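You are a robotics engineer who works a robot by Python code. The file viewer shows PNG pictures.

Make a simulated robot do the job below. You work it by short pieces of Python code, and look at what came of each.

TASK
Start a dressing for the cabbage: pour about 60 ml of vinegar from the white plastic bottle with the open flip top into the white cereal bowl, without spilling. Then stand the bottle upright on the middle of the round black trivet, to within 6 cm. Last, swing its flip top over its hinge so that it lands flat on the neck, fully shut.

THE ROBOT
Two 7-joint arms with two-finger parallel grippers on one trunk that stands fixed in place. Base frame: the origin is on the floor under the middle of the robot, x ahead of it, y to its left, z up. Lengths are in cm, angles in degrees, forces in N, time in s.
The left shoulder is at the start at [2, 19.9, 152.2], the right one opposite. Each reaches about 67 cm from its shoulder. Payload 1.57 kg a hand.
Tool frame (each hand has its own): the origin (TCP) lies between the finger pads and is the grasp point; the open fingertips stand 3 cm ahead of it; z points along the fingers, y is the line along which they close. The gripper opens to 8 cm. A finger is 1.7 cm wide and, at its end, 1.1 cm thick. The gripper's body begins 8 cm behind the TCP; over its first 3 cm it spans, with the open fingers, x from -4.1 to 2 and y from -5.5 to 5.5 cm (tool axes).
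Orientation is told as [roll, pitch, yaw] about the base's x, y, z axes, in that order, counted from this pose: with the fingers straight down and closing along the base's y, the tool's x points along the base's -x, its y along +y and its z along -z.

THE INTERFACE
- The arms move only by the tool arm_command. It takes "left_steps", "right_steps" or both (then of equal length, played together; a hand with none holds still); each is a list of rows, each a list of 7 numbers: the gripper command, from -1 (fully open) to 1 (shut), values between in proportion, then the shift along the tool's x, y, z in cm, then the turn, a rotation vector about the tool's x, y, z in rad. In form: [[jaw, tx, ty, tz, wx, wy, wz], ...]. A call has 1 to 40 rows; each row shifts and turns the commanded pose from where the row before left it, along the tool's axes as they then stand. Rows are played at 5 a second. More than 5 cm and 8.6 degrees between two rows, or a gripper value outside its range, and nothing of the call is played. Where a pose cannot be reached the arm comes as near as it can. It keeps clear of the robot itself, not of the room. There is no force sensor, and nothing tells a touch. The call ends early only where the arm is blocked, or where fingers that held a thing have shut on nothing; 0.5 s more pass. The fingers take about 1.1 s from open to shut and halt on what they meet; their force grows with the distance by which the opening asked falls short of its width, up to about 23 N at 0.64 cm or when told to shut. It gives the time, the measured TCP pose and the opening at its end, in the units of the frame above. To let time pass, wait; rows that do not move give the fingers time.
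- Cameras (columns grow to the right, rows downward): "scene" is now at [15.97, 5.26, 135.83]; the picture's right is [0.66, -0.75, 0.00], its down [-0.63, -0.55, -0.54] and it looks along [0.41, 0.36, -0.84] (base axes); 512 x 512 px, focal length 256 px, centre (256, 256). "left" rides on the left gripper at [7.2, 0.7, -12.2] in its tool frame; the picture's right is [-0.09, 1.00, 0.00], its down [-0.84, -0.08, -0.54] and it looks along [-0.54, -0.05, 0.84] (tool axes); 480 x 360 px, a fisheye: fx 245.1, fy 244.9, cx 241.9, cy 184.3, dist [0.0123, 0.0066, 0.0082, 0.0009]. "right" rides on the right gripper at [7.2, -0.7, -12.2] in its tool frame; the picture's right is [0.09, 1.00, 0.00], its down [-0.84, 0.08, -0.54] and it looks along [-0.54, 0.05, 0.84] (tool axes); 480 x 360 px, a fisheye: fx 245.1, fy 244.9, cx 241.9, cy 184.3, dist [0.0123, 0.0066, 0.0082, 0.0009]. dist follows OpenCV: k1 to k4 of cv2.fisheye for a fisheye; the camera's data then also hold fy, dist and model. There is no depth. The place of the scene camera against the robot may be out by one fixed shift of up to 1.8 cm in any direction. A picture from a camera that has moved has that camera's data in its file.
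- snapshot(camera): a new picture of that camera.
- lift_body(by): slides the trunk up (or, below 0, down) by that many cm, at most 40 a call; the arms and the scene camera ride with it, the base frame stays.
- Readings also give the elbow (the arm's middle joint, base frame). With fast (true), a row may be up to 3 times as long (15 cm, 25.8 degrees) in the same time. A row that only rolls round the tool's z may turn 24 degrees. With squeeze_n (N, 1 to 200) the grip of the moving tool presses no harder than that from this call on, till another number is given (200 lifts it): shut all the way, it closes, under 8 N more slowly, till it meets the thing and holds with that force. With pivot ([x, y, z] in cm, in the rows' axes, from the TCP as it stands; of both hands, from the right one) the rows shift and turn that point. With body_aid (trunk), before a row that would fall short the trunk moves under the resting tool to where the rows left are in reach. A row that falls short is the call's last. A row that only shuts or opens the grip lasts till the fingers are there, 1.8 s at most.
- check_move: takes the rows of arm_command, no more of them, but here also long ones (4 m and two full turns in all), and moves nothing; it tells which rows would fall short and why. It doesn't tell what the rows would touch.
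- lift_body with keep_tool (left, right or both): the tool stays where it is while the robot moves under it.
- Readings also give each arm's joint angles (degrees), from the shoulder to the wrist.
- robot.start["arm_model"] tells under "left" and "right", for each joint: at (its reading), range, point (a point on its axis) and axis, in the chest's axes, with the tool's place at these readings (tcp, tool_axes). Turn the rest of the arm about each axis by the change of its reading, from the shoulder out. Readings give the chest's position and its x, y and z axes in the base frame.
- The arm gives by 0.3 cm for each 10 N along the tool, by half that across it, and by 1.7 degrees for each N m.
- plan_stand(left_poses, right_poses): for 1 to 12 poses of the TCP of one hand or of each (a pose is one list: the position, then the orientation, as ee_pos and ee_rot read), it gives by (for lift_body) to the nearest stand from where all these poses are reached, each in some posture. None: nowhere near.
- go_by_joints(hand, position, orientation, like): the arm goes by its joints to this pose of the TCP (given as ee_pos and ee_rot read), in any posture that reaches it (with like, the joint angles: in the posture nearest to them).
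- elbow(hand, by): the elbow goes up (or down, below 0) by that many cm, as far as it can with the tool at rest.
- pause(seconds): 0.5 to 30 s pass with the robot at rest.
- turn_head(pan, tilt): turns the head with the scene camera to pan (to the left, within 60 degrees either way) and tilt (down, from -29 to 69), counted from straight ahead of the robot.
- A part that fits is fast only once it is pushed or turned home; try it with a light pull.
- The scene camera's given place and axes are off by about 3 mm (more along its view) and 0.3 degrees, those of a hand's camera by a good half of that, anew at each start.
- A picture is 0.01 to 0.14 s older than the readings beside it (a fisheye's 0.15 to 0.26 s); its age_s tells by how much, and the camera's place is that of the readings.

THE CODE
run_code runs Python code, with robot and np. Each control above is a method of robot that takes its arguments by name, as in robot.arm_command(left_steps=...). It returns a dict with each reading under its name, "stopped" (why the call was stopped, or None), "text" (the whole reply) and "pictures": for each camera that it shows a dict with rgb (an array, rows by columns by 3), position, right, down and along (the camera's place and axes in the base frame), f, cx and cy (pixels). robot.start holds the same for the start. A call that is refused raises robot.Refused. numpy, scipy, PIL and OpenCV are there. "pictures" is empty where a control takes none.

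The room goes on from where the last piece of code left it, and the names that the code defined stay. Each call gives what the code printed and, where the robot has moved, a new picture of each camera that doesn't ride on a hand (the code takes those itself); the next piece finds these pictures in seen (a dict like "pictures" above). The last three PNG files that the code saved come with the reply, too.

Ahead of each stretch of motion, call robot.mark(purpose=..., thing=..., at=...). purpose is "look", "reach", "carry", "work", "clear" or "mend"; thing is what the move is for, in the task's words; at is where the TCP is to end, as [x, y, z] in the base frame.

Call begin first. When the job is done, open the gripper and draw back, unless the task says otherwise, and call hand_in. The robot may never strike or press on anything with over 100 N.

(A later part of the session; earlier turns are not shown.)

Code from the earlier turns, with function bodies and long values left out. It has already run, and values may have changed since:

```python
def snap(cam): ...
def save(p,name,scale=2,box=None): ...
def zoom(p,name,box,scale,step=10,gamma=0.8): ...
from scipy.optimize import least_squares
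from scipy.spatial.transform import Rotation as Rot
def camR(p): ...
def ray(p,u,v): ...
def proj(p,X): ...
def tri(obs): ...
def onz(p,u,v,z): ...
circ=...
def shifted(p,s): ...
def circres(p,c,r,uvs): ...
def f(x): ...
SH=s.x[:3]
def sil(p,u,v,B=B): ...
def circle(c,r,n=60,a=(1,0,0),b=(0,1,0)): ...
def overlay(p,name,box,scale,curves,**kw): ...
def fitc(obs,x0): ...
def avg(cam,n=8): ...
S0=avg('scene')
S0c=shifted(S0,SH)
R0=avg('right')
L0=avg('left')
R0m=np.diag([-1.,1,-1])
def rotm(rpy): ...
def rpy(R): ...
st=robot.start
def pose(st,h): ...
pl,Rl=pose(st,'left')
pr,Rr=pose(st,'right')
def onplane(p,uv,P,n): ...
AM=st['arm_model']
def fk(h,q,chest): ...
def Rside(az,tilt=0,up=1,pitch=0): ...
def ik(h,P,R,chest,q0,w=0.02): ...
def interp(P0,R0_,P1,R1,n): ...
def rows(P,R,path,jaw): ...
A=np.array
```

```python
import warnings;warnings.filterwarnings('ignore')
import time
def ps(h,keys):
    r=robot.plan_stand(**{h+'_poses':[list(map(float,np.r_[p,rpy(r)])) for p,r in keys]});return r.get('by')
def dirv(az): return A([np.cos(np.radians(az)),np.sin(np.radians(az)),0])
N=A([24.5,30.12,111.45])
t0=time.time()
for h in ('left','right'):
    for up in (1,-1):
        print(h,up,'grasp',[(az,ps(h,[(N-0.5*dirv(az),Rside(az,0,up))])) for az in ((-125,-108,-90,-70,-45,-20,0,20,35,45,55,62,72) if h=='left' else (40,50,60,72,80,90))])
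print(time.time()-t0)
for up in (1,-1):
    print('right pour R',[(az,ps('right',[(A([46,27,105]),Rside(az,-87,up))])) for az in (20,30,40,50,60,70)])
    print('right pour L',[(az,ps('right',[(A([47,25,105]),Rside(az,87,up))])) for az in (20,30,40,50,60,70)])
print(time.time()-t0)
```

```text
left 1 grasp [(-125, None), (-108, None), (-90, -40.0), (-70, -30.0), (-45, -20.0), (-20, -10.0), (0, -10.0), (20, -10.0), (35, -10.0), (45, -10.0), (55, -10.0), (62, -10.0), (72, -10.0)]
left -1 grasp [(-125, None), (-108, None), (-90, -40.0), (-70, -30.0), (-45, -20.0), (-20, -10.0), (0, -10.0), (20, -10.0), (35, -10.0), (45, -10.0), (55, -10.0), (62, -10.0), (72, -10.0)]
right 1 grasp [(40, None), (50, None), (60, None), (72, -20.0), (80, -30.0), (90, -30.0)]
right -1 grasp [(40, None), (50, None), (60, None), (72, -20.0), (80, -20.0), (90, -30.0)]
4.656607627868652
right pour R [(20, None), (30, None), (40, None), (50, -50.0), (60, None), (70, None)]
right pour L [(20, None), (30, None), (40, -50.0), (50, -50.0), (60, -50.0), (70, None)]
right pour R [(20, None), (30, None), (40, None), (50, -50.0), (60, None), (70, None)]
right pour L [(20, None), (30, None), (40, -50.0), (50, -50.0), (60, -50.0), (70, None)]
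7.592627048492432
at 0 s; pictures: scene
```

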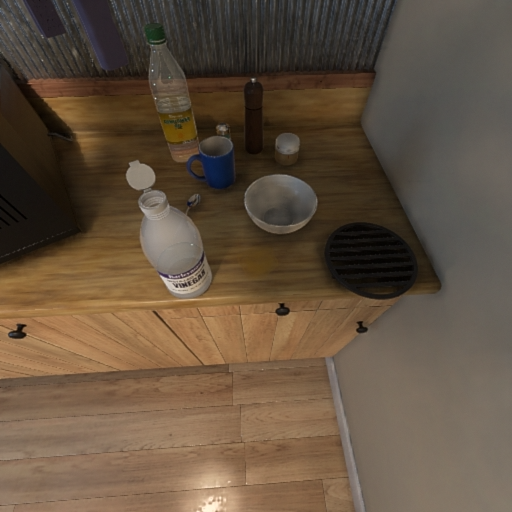

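```python
rng=np.random.default_rng(0)
def allik(h,P,R,chest,n=40):
    rg=A(AM[h]['range']);out=[]
    for i in range(n):
        q0=rng.uniform(rg[:,0],rg[:,1]);q,e=ik(h,P,R,chest,q0,w=0.01)
        if e<0.05: out.append(q)
    return out
keys=[(N-6*dirv(55)+[0,0,0.5],Rside(55)),(N-0.7*dirv(55),Rside(55)),(A([32,22,116]),Rside(20)),(A([44,20,116]),Rside(-12,30)),(A([46.5,25.5,105]),Rside(-12,88)),(A([48,14,117]),Rside(0,20)),(A([50.2,6.1,113.2]),Rside(10)),(A([51,6.3,113.2]),Rside(-45))]
chest=A([0.04,0.05,142.15])
t0=time.time()
for k in keys[:2]+keys[4:5]:
    print(k[0],ps('left',[k]))
    for q in sorted(allik('left',*k,chest,14),key=lambda q:q[0]): print('  ',q.round(0),fk('left',q,chest)[2][3])
print([ps('left',[k]) for k in keys]);print(time.time()-t0)
```

```text
[ 21.06  25.21 111.95] -10.0
   [ -31.    1.  -30.  101. -106.  -86.  -74.] [ -8.35  18.98 120.46]
   [-12.  21. -58. 101.  96. 115. 104.] [ -1.32  26.31 119.18]
   [ -12.   21.  -58.  101.  -84. -115.  -76.] [ -1.31  26.32 119.19]
   [ -12.   21.  -58.  101.  -84. -115.  -76.] [ -1.31  26.32 119.19]
   [ -12.   21.  -58.  101.  -84. -115.  -76.] [ -1.31  26.32 119.19]
[ 24.1   29.55 111.45] -10.0
   [ -32.  -23.    3.  102. -128.  -51.  -61.] [ -7.43  10.7  122.04]
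   [-32. -23.   3. 102.  52.  51. 119.] [ -7.42  10.7  122.04]
   [-18.  19. -40. 102.  94.  97. 105.] [ -3.28  26.26 119.54]
   [-17.  21. -42. 102. -84. -99. -75.] [ -2.75  26.8  119.58]
   [ -4.  30. -61. 102. 109. 115. 109.] [  1.78  29.97 120.27]
[ 46.5  25.5 105. ] -30.0
   [  17.   22.  -29.   37. -164.  -43.  104.] [ 10.8   27.71 121.12]
   [ 26.  29. -68.  37.  60.  51. -89.] [ 12.62  29.54 122.78]
   [  29.   30.  -78.   37. -111.  -53.   89.] [ 13.17  29.73 123.19]
   [  33.   30.  -89.   37. -101.  -56.   88.] [ 13.89  29.81 123.67]
   [ 34.  30. -95.  37. -96. -58.  88.] [ 14.23  29.8  123.89]
[-10.0, -10.0, -10.0, -10.0, -30.0, -10.0, -20.0, -30.0]
4.328526973724365
at 0 s; pictures: scene
```

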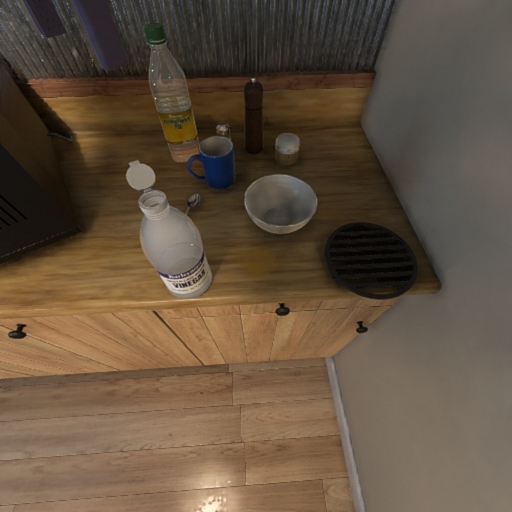

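```python
AZG=60
def full(dz):
    ks=[(N-7*dirv(AZG)+[0,0,0.0],Rside(AZG)),(N-0.7*dirv(AZG),Rside(AZG)),(N-0.7*dirv(AZG)+[0,0,4],Rside(AZG)),(A([32,22,116]),Rside(20)),(A([42,18,117]),Rside(-12,20)),(A([45,23,112]),Rside(-12,55)),(A([46.5,25.5,105]),Rside(-12,88)),(A([48,14,117]),Rside(-5,20)),(A([50.5,6.3,113.2]),Rside(0)),(A([51,6.3,113.2]),Rside(-50)),(A([49,6.3,119]),Rside(-50))]
    return [(p+[0,0,dz],r) for p,r in ks]
for dz in (10,14,18):
    r=robot.check_move(left_steps=rows(pl,Rl,full(dz),-1));print(dz,r['text'],[k for k in r])
```

```text
10 left hand would fall short: row 1, 2, 3, 4, 5, 6, 7 (row 1: joint 3, 6 at its end (1 is at the shoulder); short by 2.4 cm and 27.0 degrees; another posture of the arm reaches the last pose; with body_aid the robot looks for a place from which the rows are in reach) ['stopped', 'text', 'left hand would fall short', 'pictures']
14 left hand would fall short: row 1, 2, 3, 4, 5, 6, 7, 8, 9 (row 1: joint 3, 6 at its end (1 is at the shoulder); short by 1.6 cm and 25.0 degrees; another posture of the arm reaches the last pose; with body_aid the robot looks for a place from which the rows are in reach) ['stopped', 'text', 'left hand would fall short', 'pictures']
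18 left hand would fall short: row 1, 2, 3, 4, 5, 6, 7, 8, 9, 10, 11 (row 1: the arm would meet the robot's body; short by 2.1 cm and 39.0 degrees; another posture of the arm reaches the last pose; with body_aid the robot looks for a place from which the rows are in reach) ['stopped', 'text', 'left hand would fall short', 'pictures']
at 0 s; pictures: scene
```

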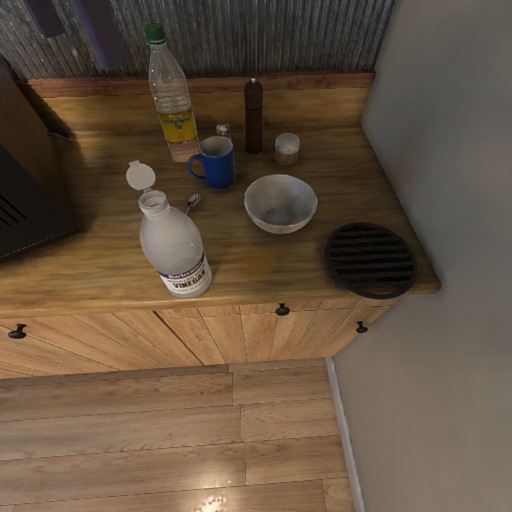

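```python
chest0=A(st['chest position']);q0=A(st['left_joint angles'])
for dz in (10,14):
    ks=full(dz);pre=(N-4*dirv(AZG)+[0,0,dz+1],Rside(AZG))
    qg,e=ik('left',*pre,chest0,A([-25,10,-35,100,-95,-90,-75.]));print(qg,e)
    path=[fk('left',q0+(qg-q0)*t,chest0) for t in np.linspace(0,1,11)[1:]]
    for p,r,J in path: print('  tcp',p,'z',r[:,2],'cam',p+r@[7.2,.7,-12.2],'wr',J[5],'el',J[3])
    r=robot.check_move(left_steps=rows(pl,Rl,[(p,r) for p,r,J in path]+ks[1:],-1));print(dz,r['text'])
```

```text
[-22.71   5.64 -33.58 100.9  -97.18 -94.63 -78.92] 2.8509726303753287e-06
  tcp [ 27.38  32.39 127.19] z [ 0.08  0.11 -0.99] cam [ 19.39  32.7  138.9 ] wr [ 25.72  30.04 147.99] el [  7.37  41.64 143.21]
  tcp [ 29.01  34.04 123.77] z [ 0.14  0.24 -0.96] cam [ 20.58  33.82 135.17] wr [ 26.04  29.04 143.95] el [  7.19  40.25 140.31]
  tcp [ 29.73  35.45 120.83] z [ 0.19  0.37 -0.91] cam [ 21.19  34.54 132.12] wr [ 25.79  27.63 139.92] el [  6.58  38.56 137.59]
  tcp [ 29.66  36.45 118.54] z [ 0.22  0.51 -0.83] cam [ 21.3   34.65 129.86] wr [ 24.98  25.82 136.04] el [  5.55  36.59 135.13]
  tcp [ 28.97  36.87 117.04] z [ 0.25  0.63 -0.73] cam [ 21.02  33.97 128.42] wr [ 23.64  23.63 132.44] el [  4.18  34.37 133.01]
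  tcp [ 27.86  36.58 116.42] z [ 0.29  0.74 -0.61] cam [ 20.49  32.31 127.76] wr [ 21.83  21.1  129.26] el [  2.53  31.94 131.3 ]
  tcp [ 26.53  35.45 116.69] z [ 0.33  0.82 -0.47] cam [ 19.79  29.6  127.71] wr [ 19.64  18.26 126.6 ] el [  0.67  29.34 130.03]
  tcp [ 25.14  33.41 117.83] z [ 0.38  0.87 -0.32] cam [ 18.98  25.84 128.12] wr [ 17.19  15.17 124.54] el [ -1.29  26.59 129.26]
  tcp [ 23.78  30.47 119.78] z [ 0.44  0.88 -0.16] cam [ 18.06  21.14 128.81] wr [ 14.6   11.88 123.15] el [ -3.28  23.75 128.99]
  tcp [ 22.5   26.66 122.45] z [0.5  0.87 0.  ] cam [ 17.01  15.74 129.65] wr [ 12.     8.47 122.45] el [ -5.19  20.85 129.21]
10 every row is in reach
[-24.91   6.18 -34.1  112.82 -98.85 -93.75 -88.72] 1.0334147165076455e-05
  tcp [ 27.27  32.05 127.25] z [ 0.09  0.11 -0.99] cam [ 19.24  32.61 138.93] wr [ 25.44  29.69 148.04] el [  7.33  41.65 143.21]
  tcp [ 28.96  33.27 124.05] z [ 0.17  0.23 -0.96] cam [ 20.43  33.58 135.38] wr [ 25.48  28.39 144.17] el [  7.1   40.27 140.31]
  tcp [ 29.89  34.2  121.45] z [ 0.23  0.36 -0.9 ] cam [ 21.17  34.09 132.63] wr [ 24.98  26.74 140.45] el [  6.4   38.6  137.58]
  tcp [ 30.11  34.77 119.57] z [ 0.29  0.48 -0.83] cam [ 21.45  33.98 130.77] wr [ 23.98  24.77 136.98] el [  5.29  36.65 135.13]
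  tcp [ 29.73  34.88 118.51] z [ 0.34  0.59 -0.73] cam [ 21.33  33.08 129.8 ] wr [ 22.54  22.51 133.88] el [  3.81  34.46 133.03]
  tcp [ 28.84  34.45 118.35] z [ 0.39  0.69 -0.61] cam [ 20.86  31.28 129.64] wr [ 20.73  20.   131.24] el [  2.05  32.05 131.35]
  tcp [ 27.56  33.43 119.09] z [ 0.42  0.77 -0.48] cam [ 20.11  28.54 130.13] wr [ 18.65  17.28 129.14] el [  0.08  29.47 130.14]
  tcp [ 26.01  31.79 120.73] z [ 0.46  0.83 -0.33] cam [ 19.16  24.93 131.09] wr [ 16.43  14.42 127.63] el [ -1.99  26.75 129.42]
  tcp [ 24.29  29.52 123.22] z [ 0.48  0.86 -0.17] cam [ 18.1   20.58 132.32] wr [ 14.17  11.46 126.73] el [ -4.07  23.93 129.22]
  tcp [ 22.5   26.66 126.45] z [0.5  0.87 0.  ] cam [ 17.01  15.74 133.65] wr [ 12.     8.47 126.44] el [ -6.07  21.05 129.52]
14 every row is in reach
at 0 s; pictures: scene
```

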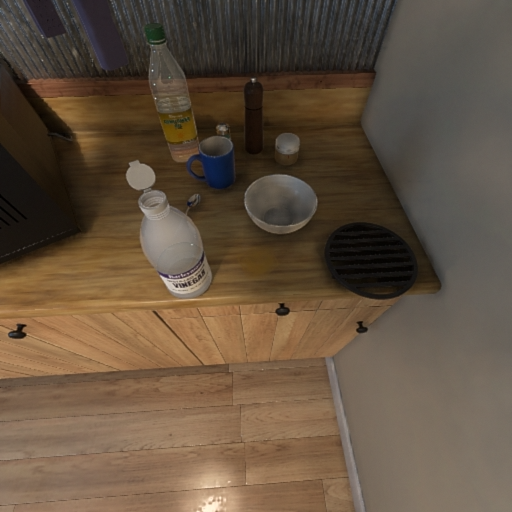

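```python
AZG=50;DZ=14
def boxpts(lo,hi,s=0.7):
    g=[np.linspace(a,b,max(2,int((b-a)/s)+1)) for a,b in zip(lo,hi)];return np.stack(np.meshgrid(*g),-1).reshape(-1,3)
def grip_pts(w):
    P=[boxpts([-4.1,-5.5,-14],[2,5.5,-8],1.5),boxpts([2,-2,-15],[9.5,3,-10.5],1.5),boxpts([-4,-4,-24],[4,4,-14],2)]
    for s in (1,-1):
        P+= [boxpts([-.85,w/2,-.3],[.85,w/2+1.1,3],.4)*[1,s,1],boxpts([-.85,w/2,-8],[.85,w/2+1.65,-.3],.5)*[1,s,1]]
    return np.vstack(P)
prof=[(91,4.0),(92,4.4),(104.5,4.4),(107,3.9),(108.6,3.25),(110,2.35),(110.6,1.7),(112.6,1.7)]
zs=np.arange(91,112.61,0.6);rs=np.interp(zs,*zip(*prof))
BP=np.vstack([circle([24.5,30.12,z],r,24) for z,r in zip(zs,rs)])
ld=dirv(72)*np.cos(.42)+[0,0,np.sin(.42)]
LP=np.vstack([circle([25.7,33.7,113.6],1.8,20,ld,dirv(162)),[[26.4,35.7,114.6]]])
from scipy.spatial import cKDTree
T=cKDTree(np.vstack([BP,LP]))
def ease(n,a=0.2):
    t=(np.arange(n)+.5)/n;v=np.minimum(1,np.minimum(t,1-t)/a);return np.cumsum(v)/v.sum()
pre=(N-3.5*dirv(AZG)+[0,0,DZ+2.5],Rside(AZG))
qg,e=ik('left',*pre,chest0,A([-25,10,-35,100,-95,-90,-75.]));print(qg,e)
path=[]
for t in ease(24):
    p,r,J=fk('left',q0+(qg-q0)*t,chest0);p=p+(1-t)*(pl-fk('left',q0,chest0)[0])+[0,0,3.5*np.sin(np.pi*t)];path.append((p,r))
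G=grip_pts(8)
print([round(T.query(G@r.T+p)[0].min(),1) for p,r in path])
print([round(T.query(G@pre[1].T+pre[0]-[0,0,d])[0].min(),1) for d in range(0,15,2)])
rw=rows(pl,Rl,path,-1);print(np.degrees(np.linalg.norm(A(rw)[:,4:],axis=1)).max())
print(robot.check_move(left_steps=rows(pl,Rl,path+full(DZ)[1:],-1))['text'])
```

```text
[-31.64  16.14 -35.2  123.18 -96.3  -88.   -88.55] 1.605023204023194e-05
[np.float64(13.2), np.float64(12.8), np.float64(12.2), np.float64(11.4), np.float64(10.8), np.float64(9.2), np.float64(7.7), np.float64(6.3), np.float64(5.1), np.float64(4.2), np.float64(3.4), np.float64(3.0), np.float64(2.8), np.float64(2.7), np.float64(3.1), np.float64(3.9), np.float64(5.1), np.float64(6.6), np.float64(8.2), np.float64(10.1), np.float64(11.6), np.float64(12.8), np.float64(13.6), np.float64(13.8)]
[np.float64(13.8), np.float64(11.9), np.float64(10.1), np.float64(8.3), np.float64(6.5), np.float64(4.9), np.float64(3.4), np.float64(2.4)]
8.759697861361788
every row is in reach
at 0 s; pictures: scene
```

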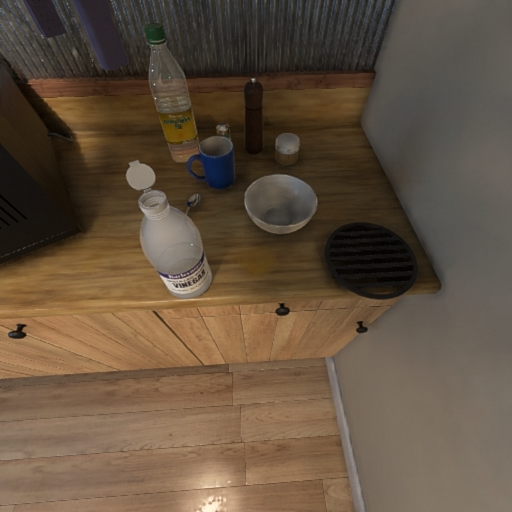

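```python
def mk(blend):
    path=[]
    for t in ease(26):
        p,r,J=fk('left',q0+(qg-q0)*t,chest0);p=p+(1-t)*(pl-fk('left',q0,chest0)[0]);path.append((p*(1-blend)+blend*(pl+(pre[0]-pl)*t),r))
    return path
for b in (0.4,0.6,0.8,1.0):
    path=mk(b)
    print(b,min(T.query(G@r.T+p)[0].min() for p,r in path),robot.check_move(left_steps=rows(pl,Rl,path+full(DZ)[1:],-1))['text'])
```

```text
0.4 4.31499269389288 every row is in reach
0.6 6.608688803534645 left hand would fall short: row 17, 18, 19, 20, 21, 22, 23, 24, 25, 26, 27, 28, 29, 30, 31 (row 17: joint 3, 6 at its end (1 is at the shoulder); short by 0.5 cm and 7.0 degrees; another posture of the arm reaches the last pose; with body_aid the robot looks for a place from which the rows are in reach)
0.8 8.951825482192133 left hand would fall short: row 9, 10, 11, 12, 13, 14, 15, 16, 17, 18, 19, 20, 21, 22, 23, 24, 25, 26, 27, 28, 29, 30, 31, 32 (row 9: joint 4 at its end (1 is at the shoulder); short by 0.3 cm and 5.0 degrees; another posture of the arm reaches the last pose; with body_aid the robot looks for a place from which the rows are in reach)
1.0 11.12071975160425 left hand would fall short: row 8, 9, 10, 11, 12, 13, 14, 15, 16, 17, 18, 19, 20, 21, 22, 23, 24, 25, 26, 27, 28, 29, 30, 31, 32 (row 8: joint 4 at its end (1 is at the shoulder); short by 0.4 cm and 7.0 degrees; another posture of the arm reaches the last pose; with body_aid the robot looks for a place from which the rows are in reach)
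at 0 s; pictures: scene
```

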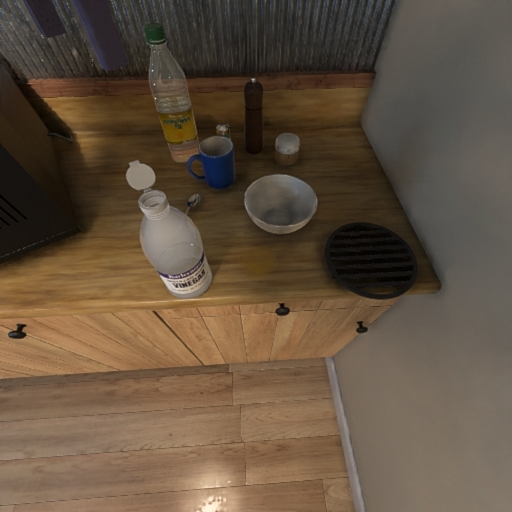

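```python
S0=avg('scene',16);S0c=shifted(S0,SH);R0=avg('right',16);L0=avg('left',16)
def show(r):
    global st
    st=r
    print({k:r[k] for k in ('stopped','time_s','left_ee_pos','left_ee_rot','left_grip_width','left_joint angles','left_elbow','chest position') if k in r})
def go(path,jaw,**kw):
    global CP,CR
    r=robot.arm_command(left_steps=rows(CP,CR,path,jaw),**kw);show(r)
    CP,CR=path[-1]
    p,R=pose(r,'left');print('err',p-CP,np.degrees(Rot.from_matrix(R@CR.T).as_rotvec()))
    return r
CP,CR=pl,Rl
robot.mark(purpose='reach',thing='white plastic vinegar bottle',at=[24.0,29.6,111.5])
r=go(mk(0.38),-1);print(r['text'])
L1=avg('left',8);save(L1,'l.png')
```

```text
{'stopped': None, 'time_s': 5.8, 'left_ee_pos': [22.41, 27.54, 127.99], 'left_ee_rot': [-146.2, 89.8, 83.9], 'left_grip_width': 7.99, 'left_joint angles': [-17.0, 30.3, -52.6, 123.1, -86.4, -108.2, -89.0], 'left_elbow': [-2.9, 30.47, 131.09], 'chest position': [0.04, 0.05, 152.2]}
err [0.16 0.1  0.04] [ 0.2  -0.02  0.1 ]
time_s: 5.8
left_ee_pos: [22.41, 27.54, 127.99]
left_ee_rot: [-146.2, 89.8, 83.9]
left_grip_width: 7.99
left_joint angles: [-17.0, 30.3, -52.6, 123.1, -86.4, -108.2, -89.0]
left_elbow: [-2.9, 30.47, 131.09]
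right_ee_pos: [34.7, 3.29, 138.35]
right_ee_rot: [0.0, 0.0, 0.0]
right_grip_width: 7.98
right_joint angles: [93.3, -2.3, -76.8, 69.8, -91.4, 103.4, -107.6]
right_elbow: [25.96, -16.49, 154.0]
left joints allow a turn about the tool's z of: [80.0, -260.0]
trunk travel left (down, up): [-89.7, 34.3]
chest position: [0.04, 0.05, 152.2]
chest axes: [[1.0, 0.0, 0.0], [0.0, 1.0, -0.0001], [0.0, 0.0001, 1.0]]
head pan, tilt: [41.4, 57.1]
at 6 s; pictures: scene, l.png
```

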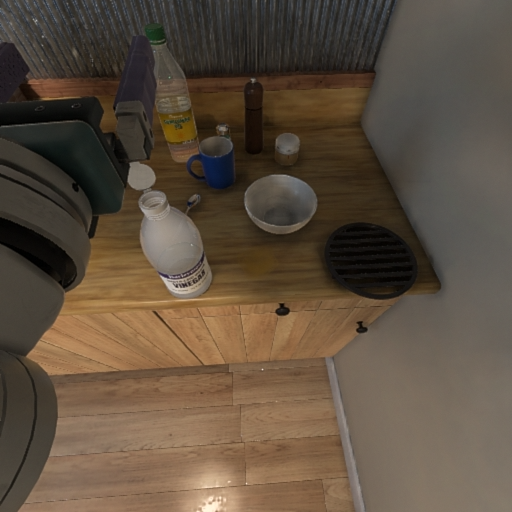

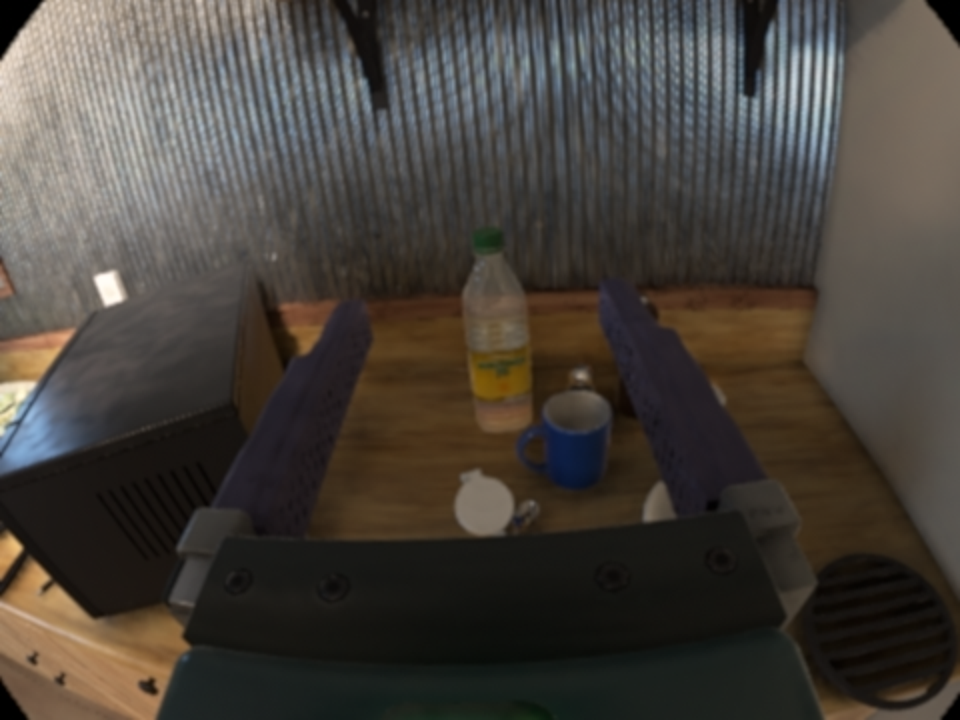

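```python
r=robot.lift_body(by=-14);show(r)
CP=CP-[0,0,14]
L2=avg('left',12);S2=shifted(avg('scene',12),SH);R2=avg('right',12)
print(S2['position'])
cs=[(circle([24.5,30.12,z],r),c) for z,r,c in [(112.58,1.7,'red'),(110.6,1.65,'blue')]]
overlay(L2,'l.png',(170,100,320,260),6,cs);save(R2,'r.png')
```

```text
{'stopped': None, 'time_s': 8.2, 'left_ee_pos': [22.41, 27.57, 114.06], 'left_ee_rot': [-173.9, 89.8, 55.9], 'left_grip_width': 7.99, 'left_joint angles': [-17.4, 30.2, -52.3, 123.4, -86.6, -107.9, -89.2], 'left_elbow': [-2.83, 29.93, 116.86], 'chest position': [-0.0, 0.04, 138.07]}
[ 15.59   5.12 121.52]
at 8 s; pictures: scene, l.png, r.png
```

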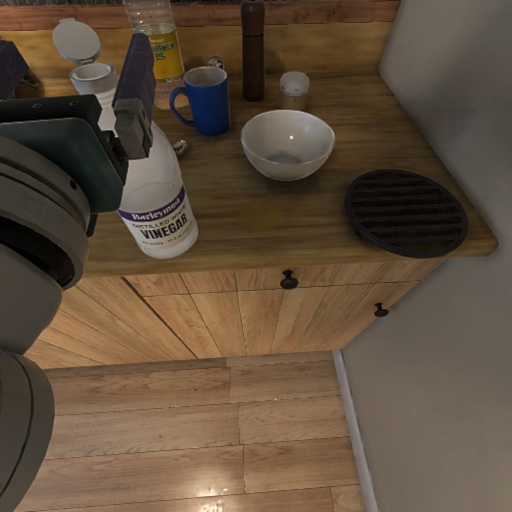

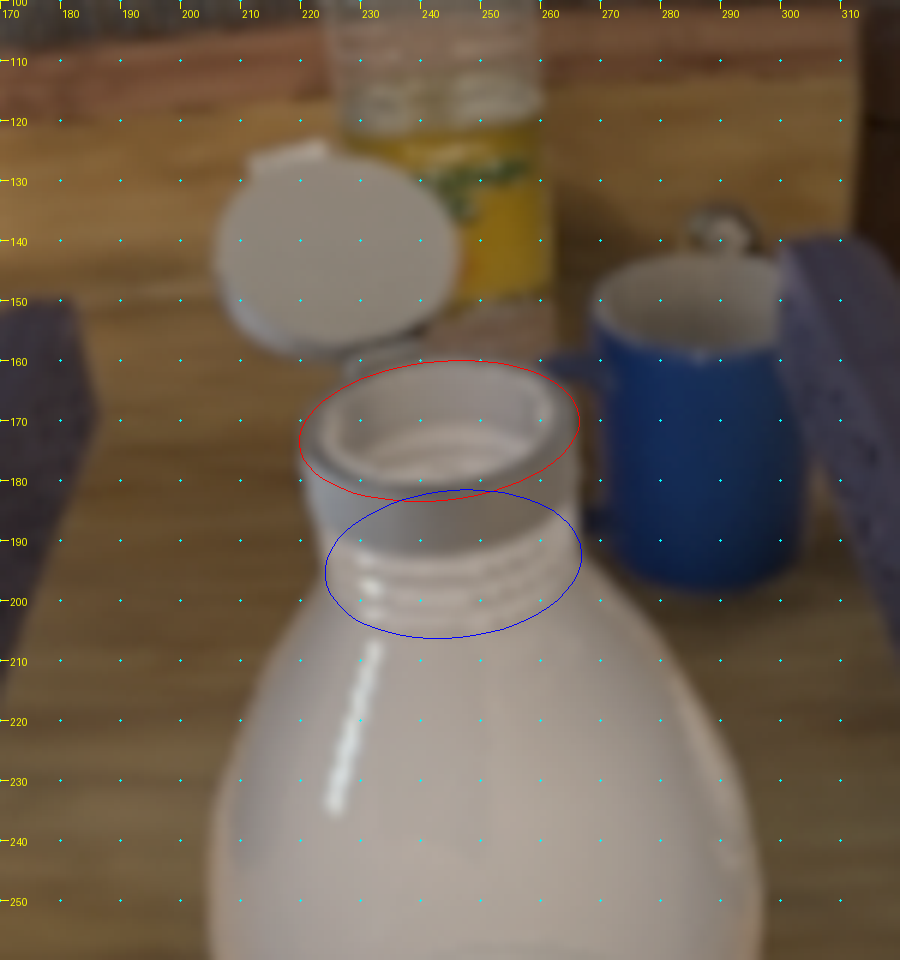

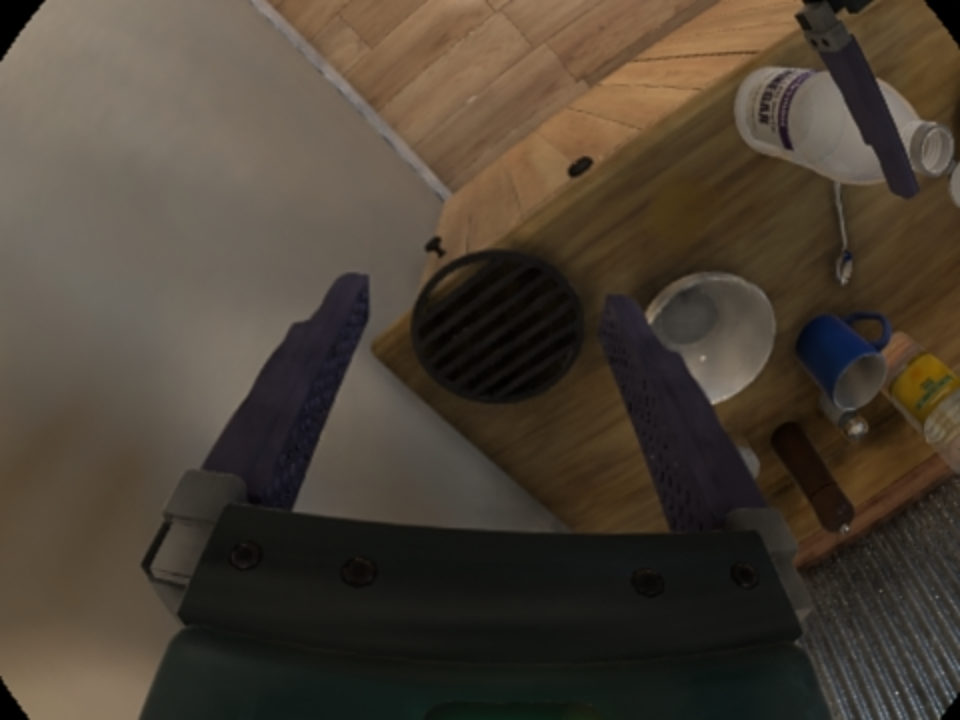

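```python
p2,R2l=pose(st,'left')
def pads(p,R,w):
    return [(A([p+R@A(v) for v in ([.85,s*w/2,-7],[.85,s*w/2,3],[-.85,s*w/2,3],[-.85,s*w/2,-7])]),'lime') for s in (1,-1)]
overlay(S2,'s.png',(0,10,170,130),7,cs+pads(p2,R2l,8));overlay(L2,'l.png',(150,110,340,280),6,pads(p2,R2l,8));zoom(S2,'r.png',(100,100,350,270),5)
```

```text
at 8 s; pictures: s.png, l.png, r.png
```

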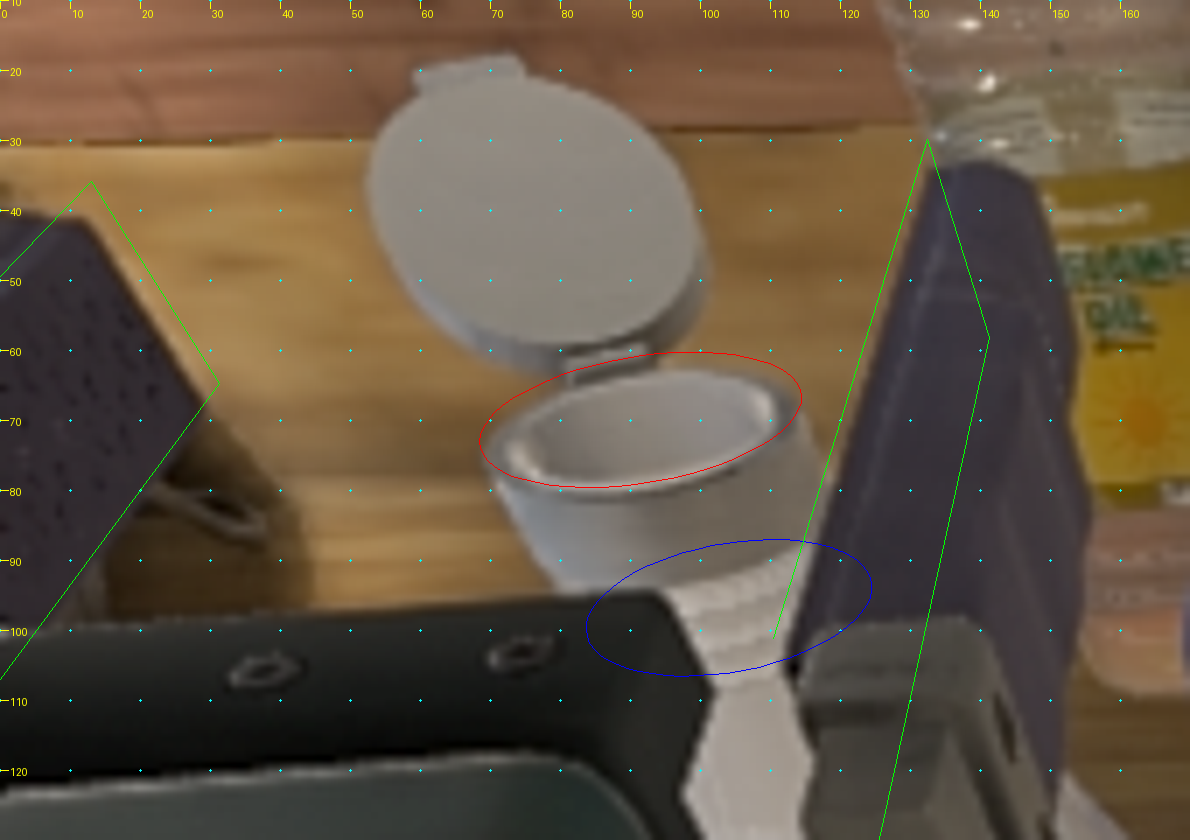

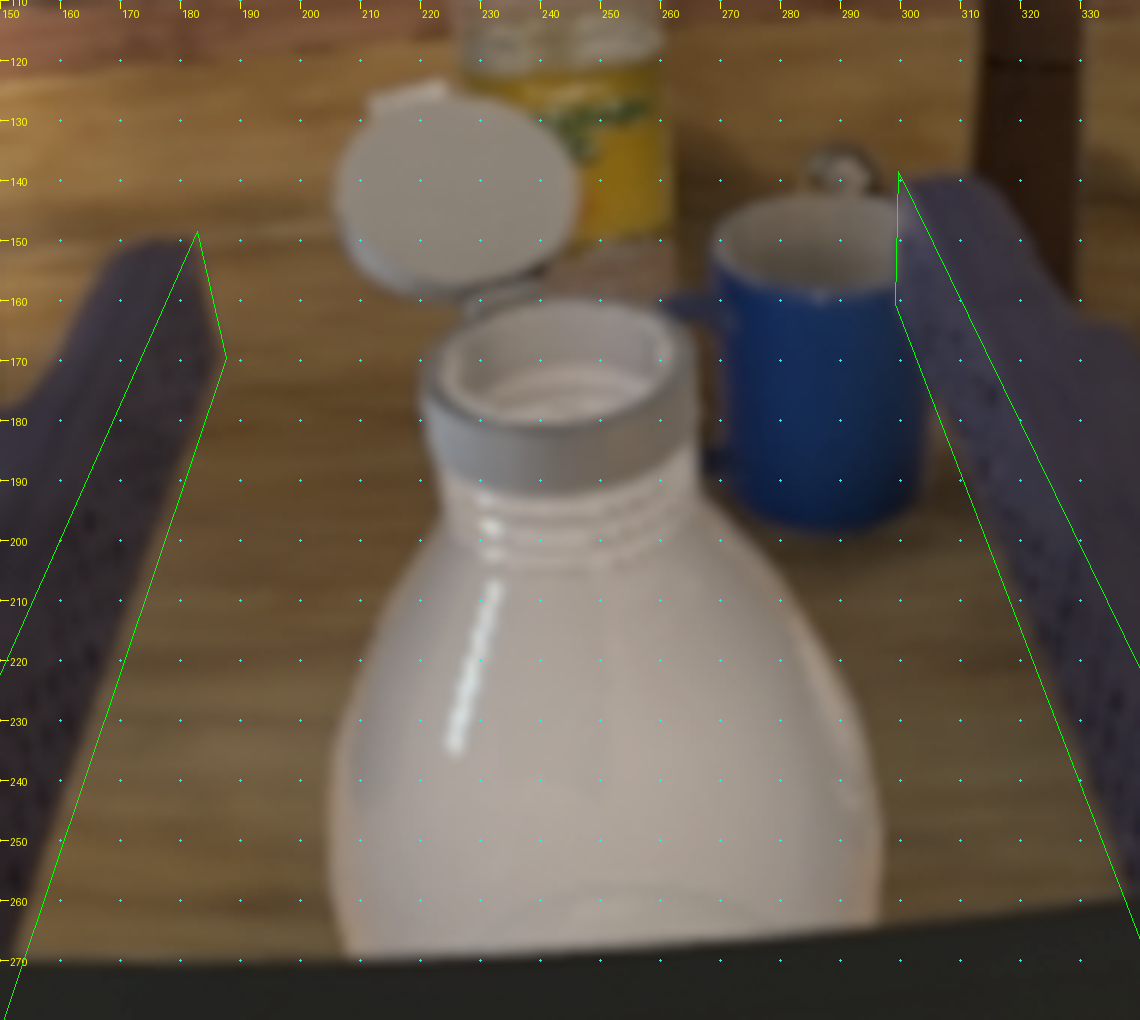

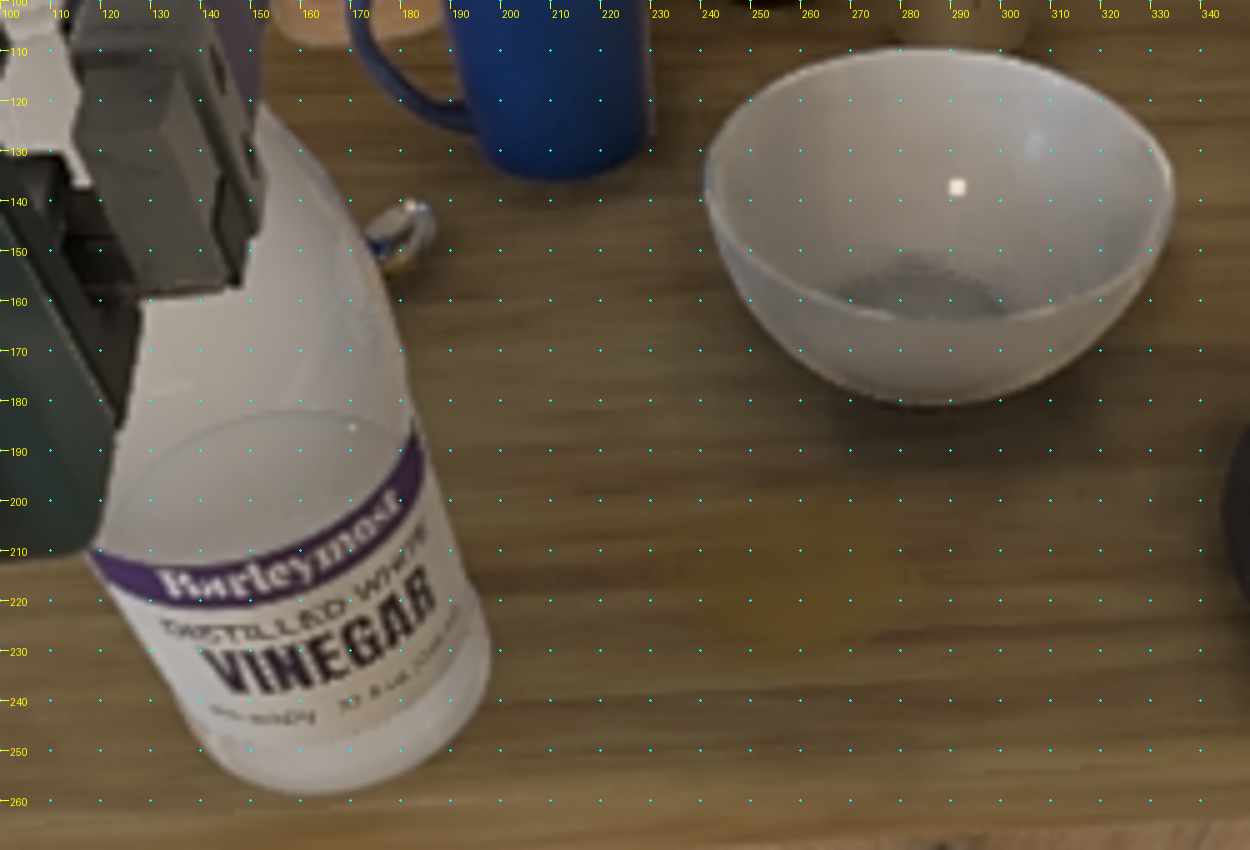

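```python
def jw(w): return 1-w/4.
def line(P1,R1,n,a=0.3):
    rv=Rot.from_matrix(CR.T@R1).as_rotvec()
    return [(CP+(P1-CP)*t,CR@Rot.from_rotvec(rv*t).as_matrix()) for t in ease(n,a)]
PG=A([24.5,30.12,111.42])-0.8*dirv(AZG)-[0.05,0.03,0]
r=go(line(PG,Rside(AZG),6),[jw(w) for w in np.linspace(7.5,4.8,6)])
L3=avg('left',8);S3=shifted(avg('scene',8),SH);R3=avg('right',8)
p3,R3l=pose(st,'left')
overlay(L3,'l.png',(180,70,310,220),7,cs+pads(p3,R3l,st['left_grip_width']));overlay(S3,'s.png',(40,10,190,150),7,cs+pads(p3,R3l,st['left_grip_width']));zoom(R3,'r.png',(400,30,480,110),10)
```

```text
{'stopped': None, 'time_s': 9.6, 'left_ee_pos': [24.15, 29.49, 111.53], 'left_ee_rot': [-165.1, 89.8, 65.0], 'left_grip_width': 4.84, 'left_joint angles': [-20.3, 27.9, -42.7, 116.3, -84.0, -98.6, -82.7], 'left_elbow': [-3.91, 29.47, 116.78], 'chest position': [-0.0, 0.04, 138.03]}
err [0.21 0.01 0.11] [ 0.18 -0.08  0.1 ]
at 10 s; pictures: scene, l.png, s.png, r.png
```

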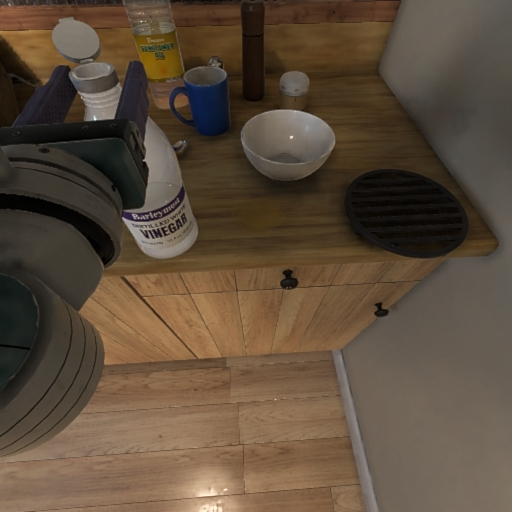

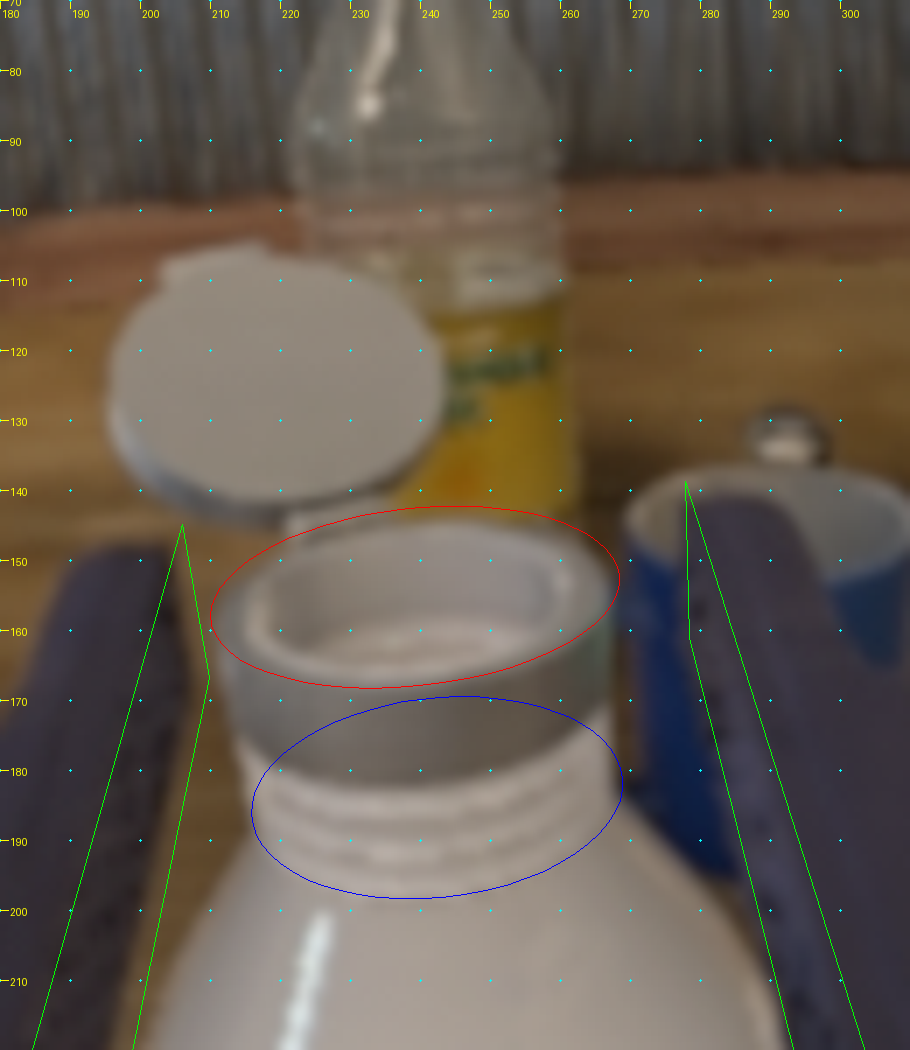

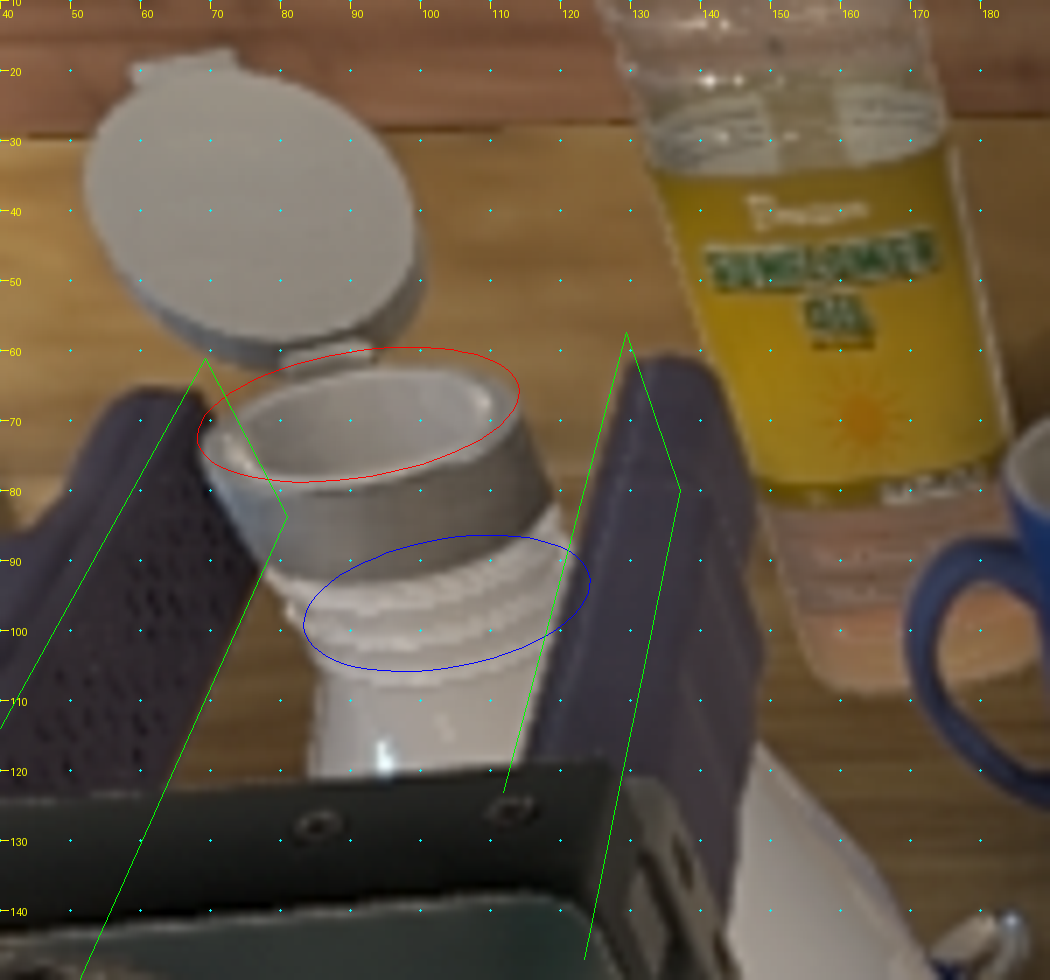

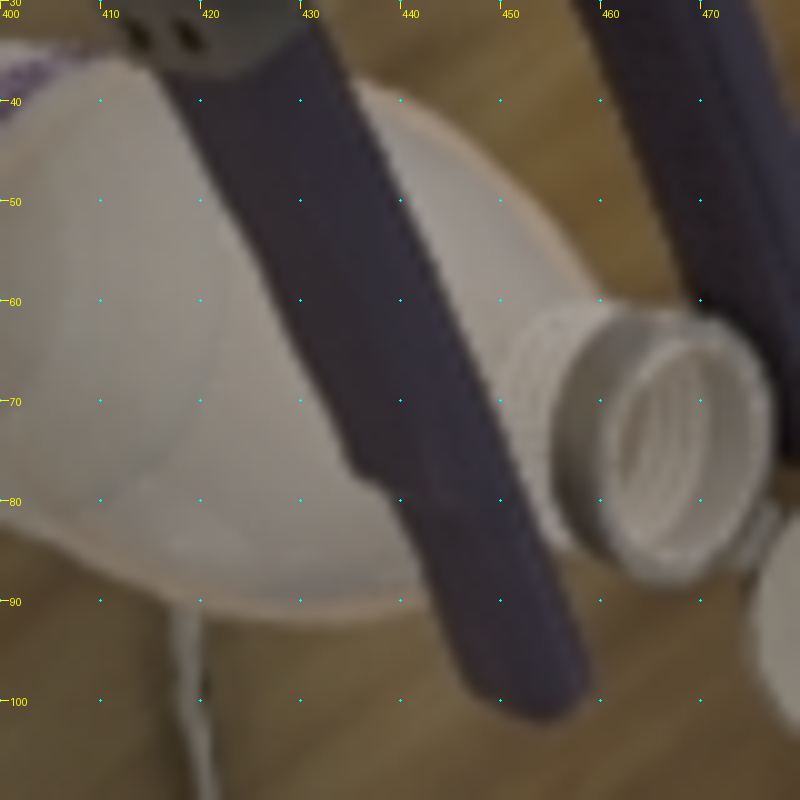

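```python
Pn=CP+0.1*dirv(AZG+90)
r=go([(Pn,CR)]*2+[(Pn,CR)]*2,[jw(4.0),1,1,1])
L4=avg('left',8);S4=shifted(avg('scene',12),SH);R4=avg('right',8)
p4,R4l=pose(st,'left')
overlay(L4,'l.png',(180,70,310,220),7,cs+pads(p4,R4l,st['left_grip_width']));overlay(S4,'s.png',(40,10,190,150),7,cs);zoom(R4,'r.png',(400,30,480,110),10)
```

```text
{'stopped': None, 'time_s': 11.1, 'left_ee_pos': [24.09, 29.64, 111.45], 'left_ee_rot': [-169.0, 89.7, 61.0], 'left_grip_width': 3.27, 'left_joint angles': [-20.5, 28.0, -42.7, 116.3, -84.2, -98.6, -82.5], 'left_elbow': [-4.03, 29.43, 117.22], 'chest position': [-0.0, 0.04, 138.03]}
err [0.23 0.1  0.03] [ 0.26 -0.15 -0.  ]
at 11 s; pictures: scene, l.png, s.png, r.png
```

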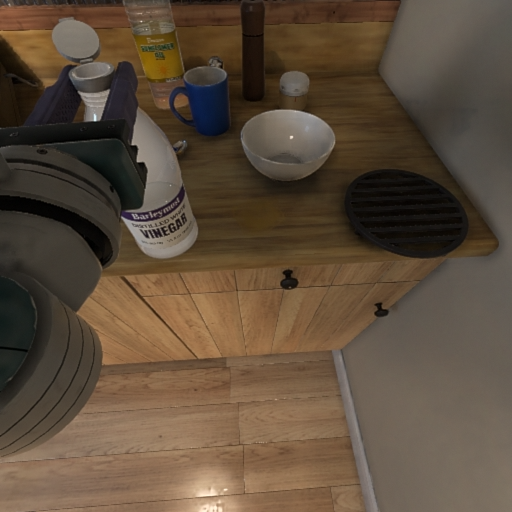

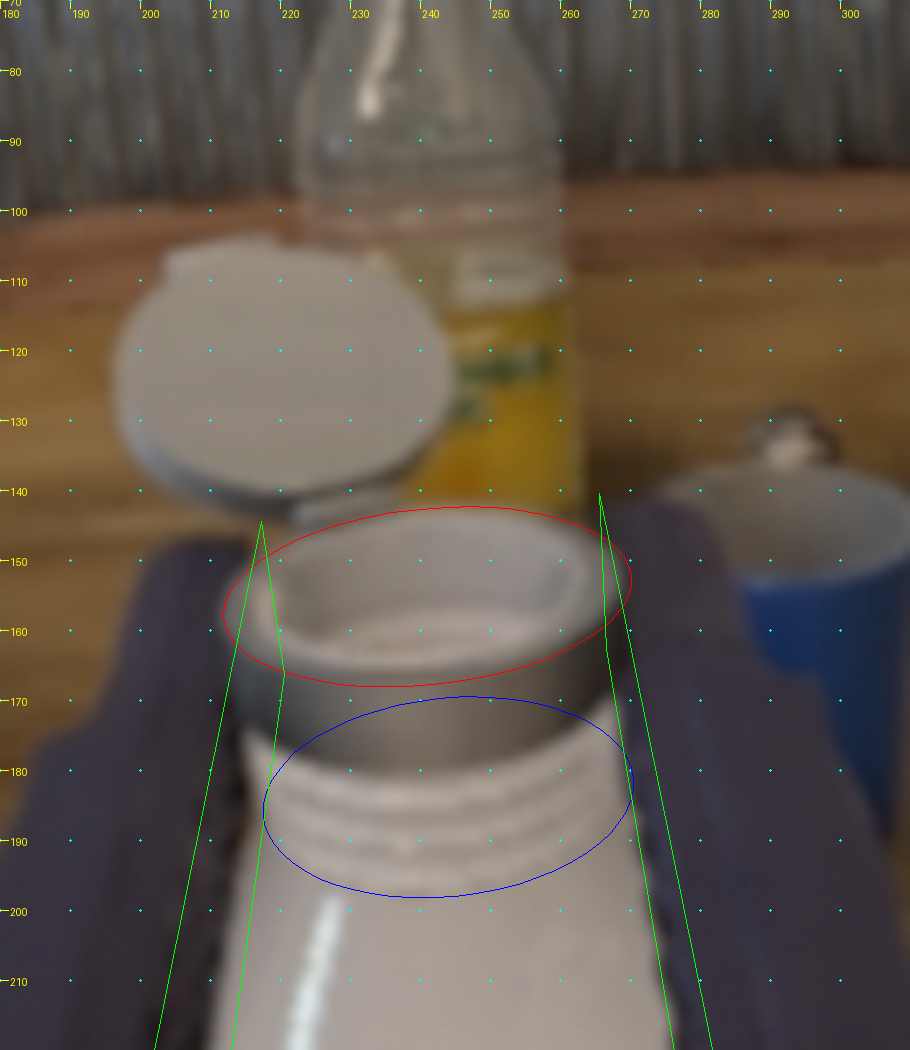

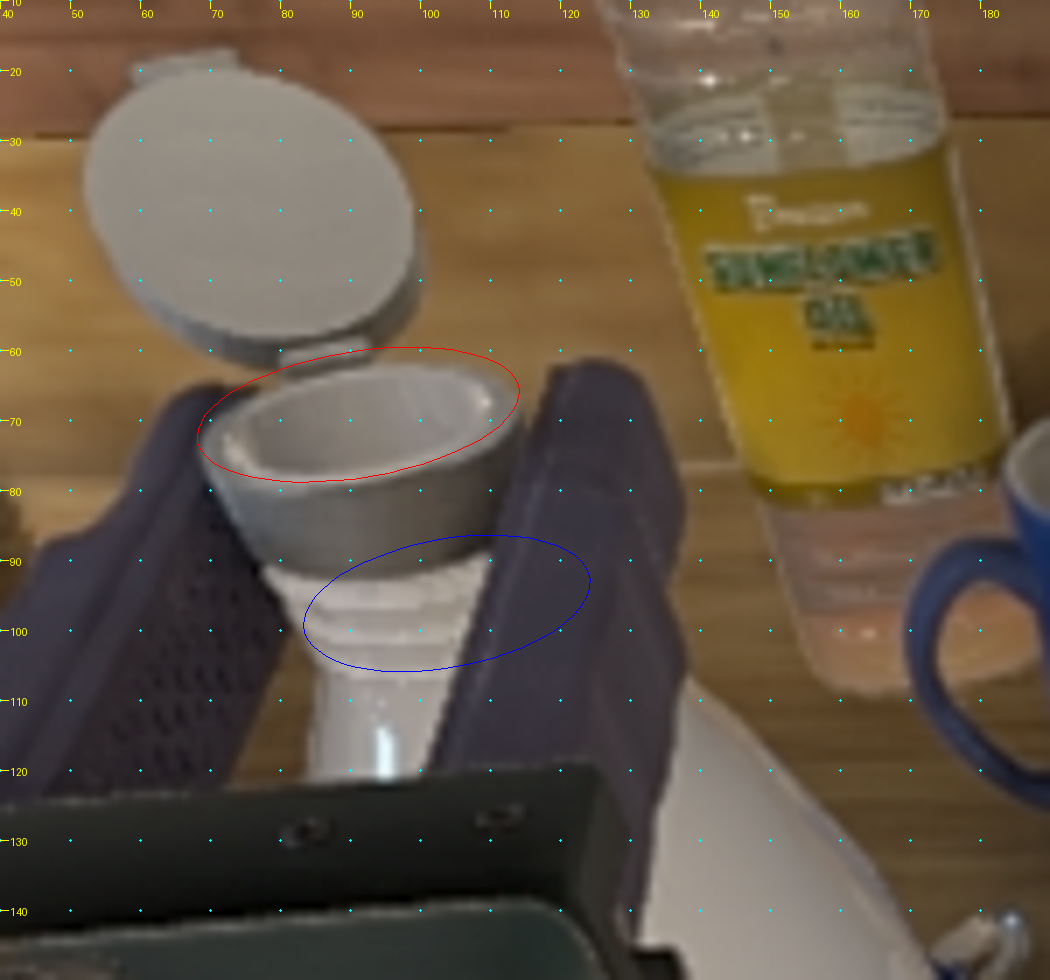

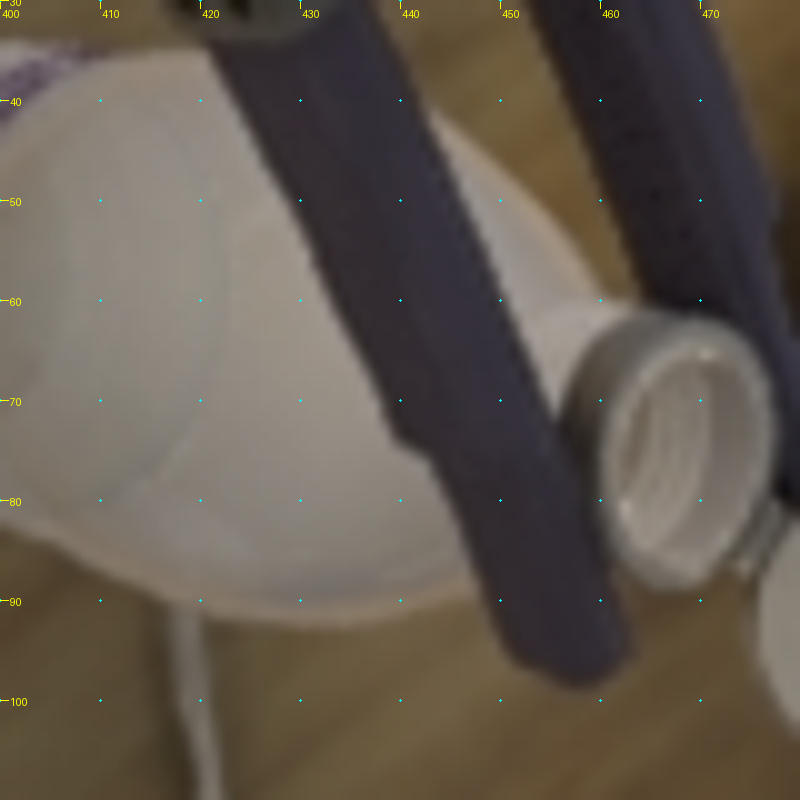

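```python
from scipy.ndimage import map_coordinates,gaussian_filter
def enh(p,box,lo=5,hi=99):
    a=p['f64'] if 'f64' in p else p['rgb'].astype(float);g=a[...,0]
    h=g-gaussian_filter(g,3);return np.repeat(np.clip(128+h*18,0,255)[...,None],3,2).astype(np.uint8)
def ov2(p,name,box,scale,curves,**kw):
    q=dict(p);q['rgb']=enh(p,box);overlay(q,name,box,scale,curves,gamma=1,**kw)
B=A([24.5,30.12])
cl=[(circle([*B,98.23],3.86)[i:i+2],'red') for i in range(0,60,3)]
ov2(S0c,'s.png',(135,220,220,305),10,cl);ov2(S2,'l.png',(110,160,205,265),9,cl);ov2(R4,'r.png',(360,25,450,100),10,cl)
```

```text
at 11 s; pictures: s.png, l.png, r.png
```

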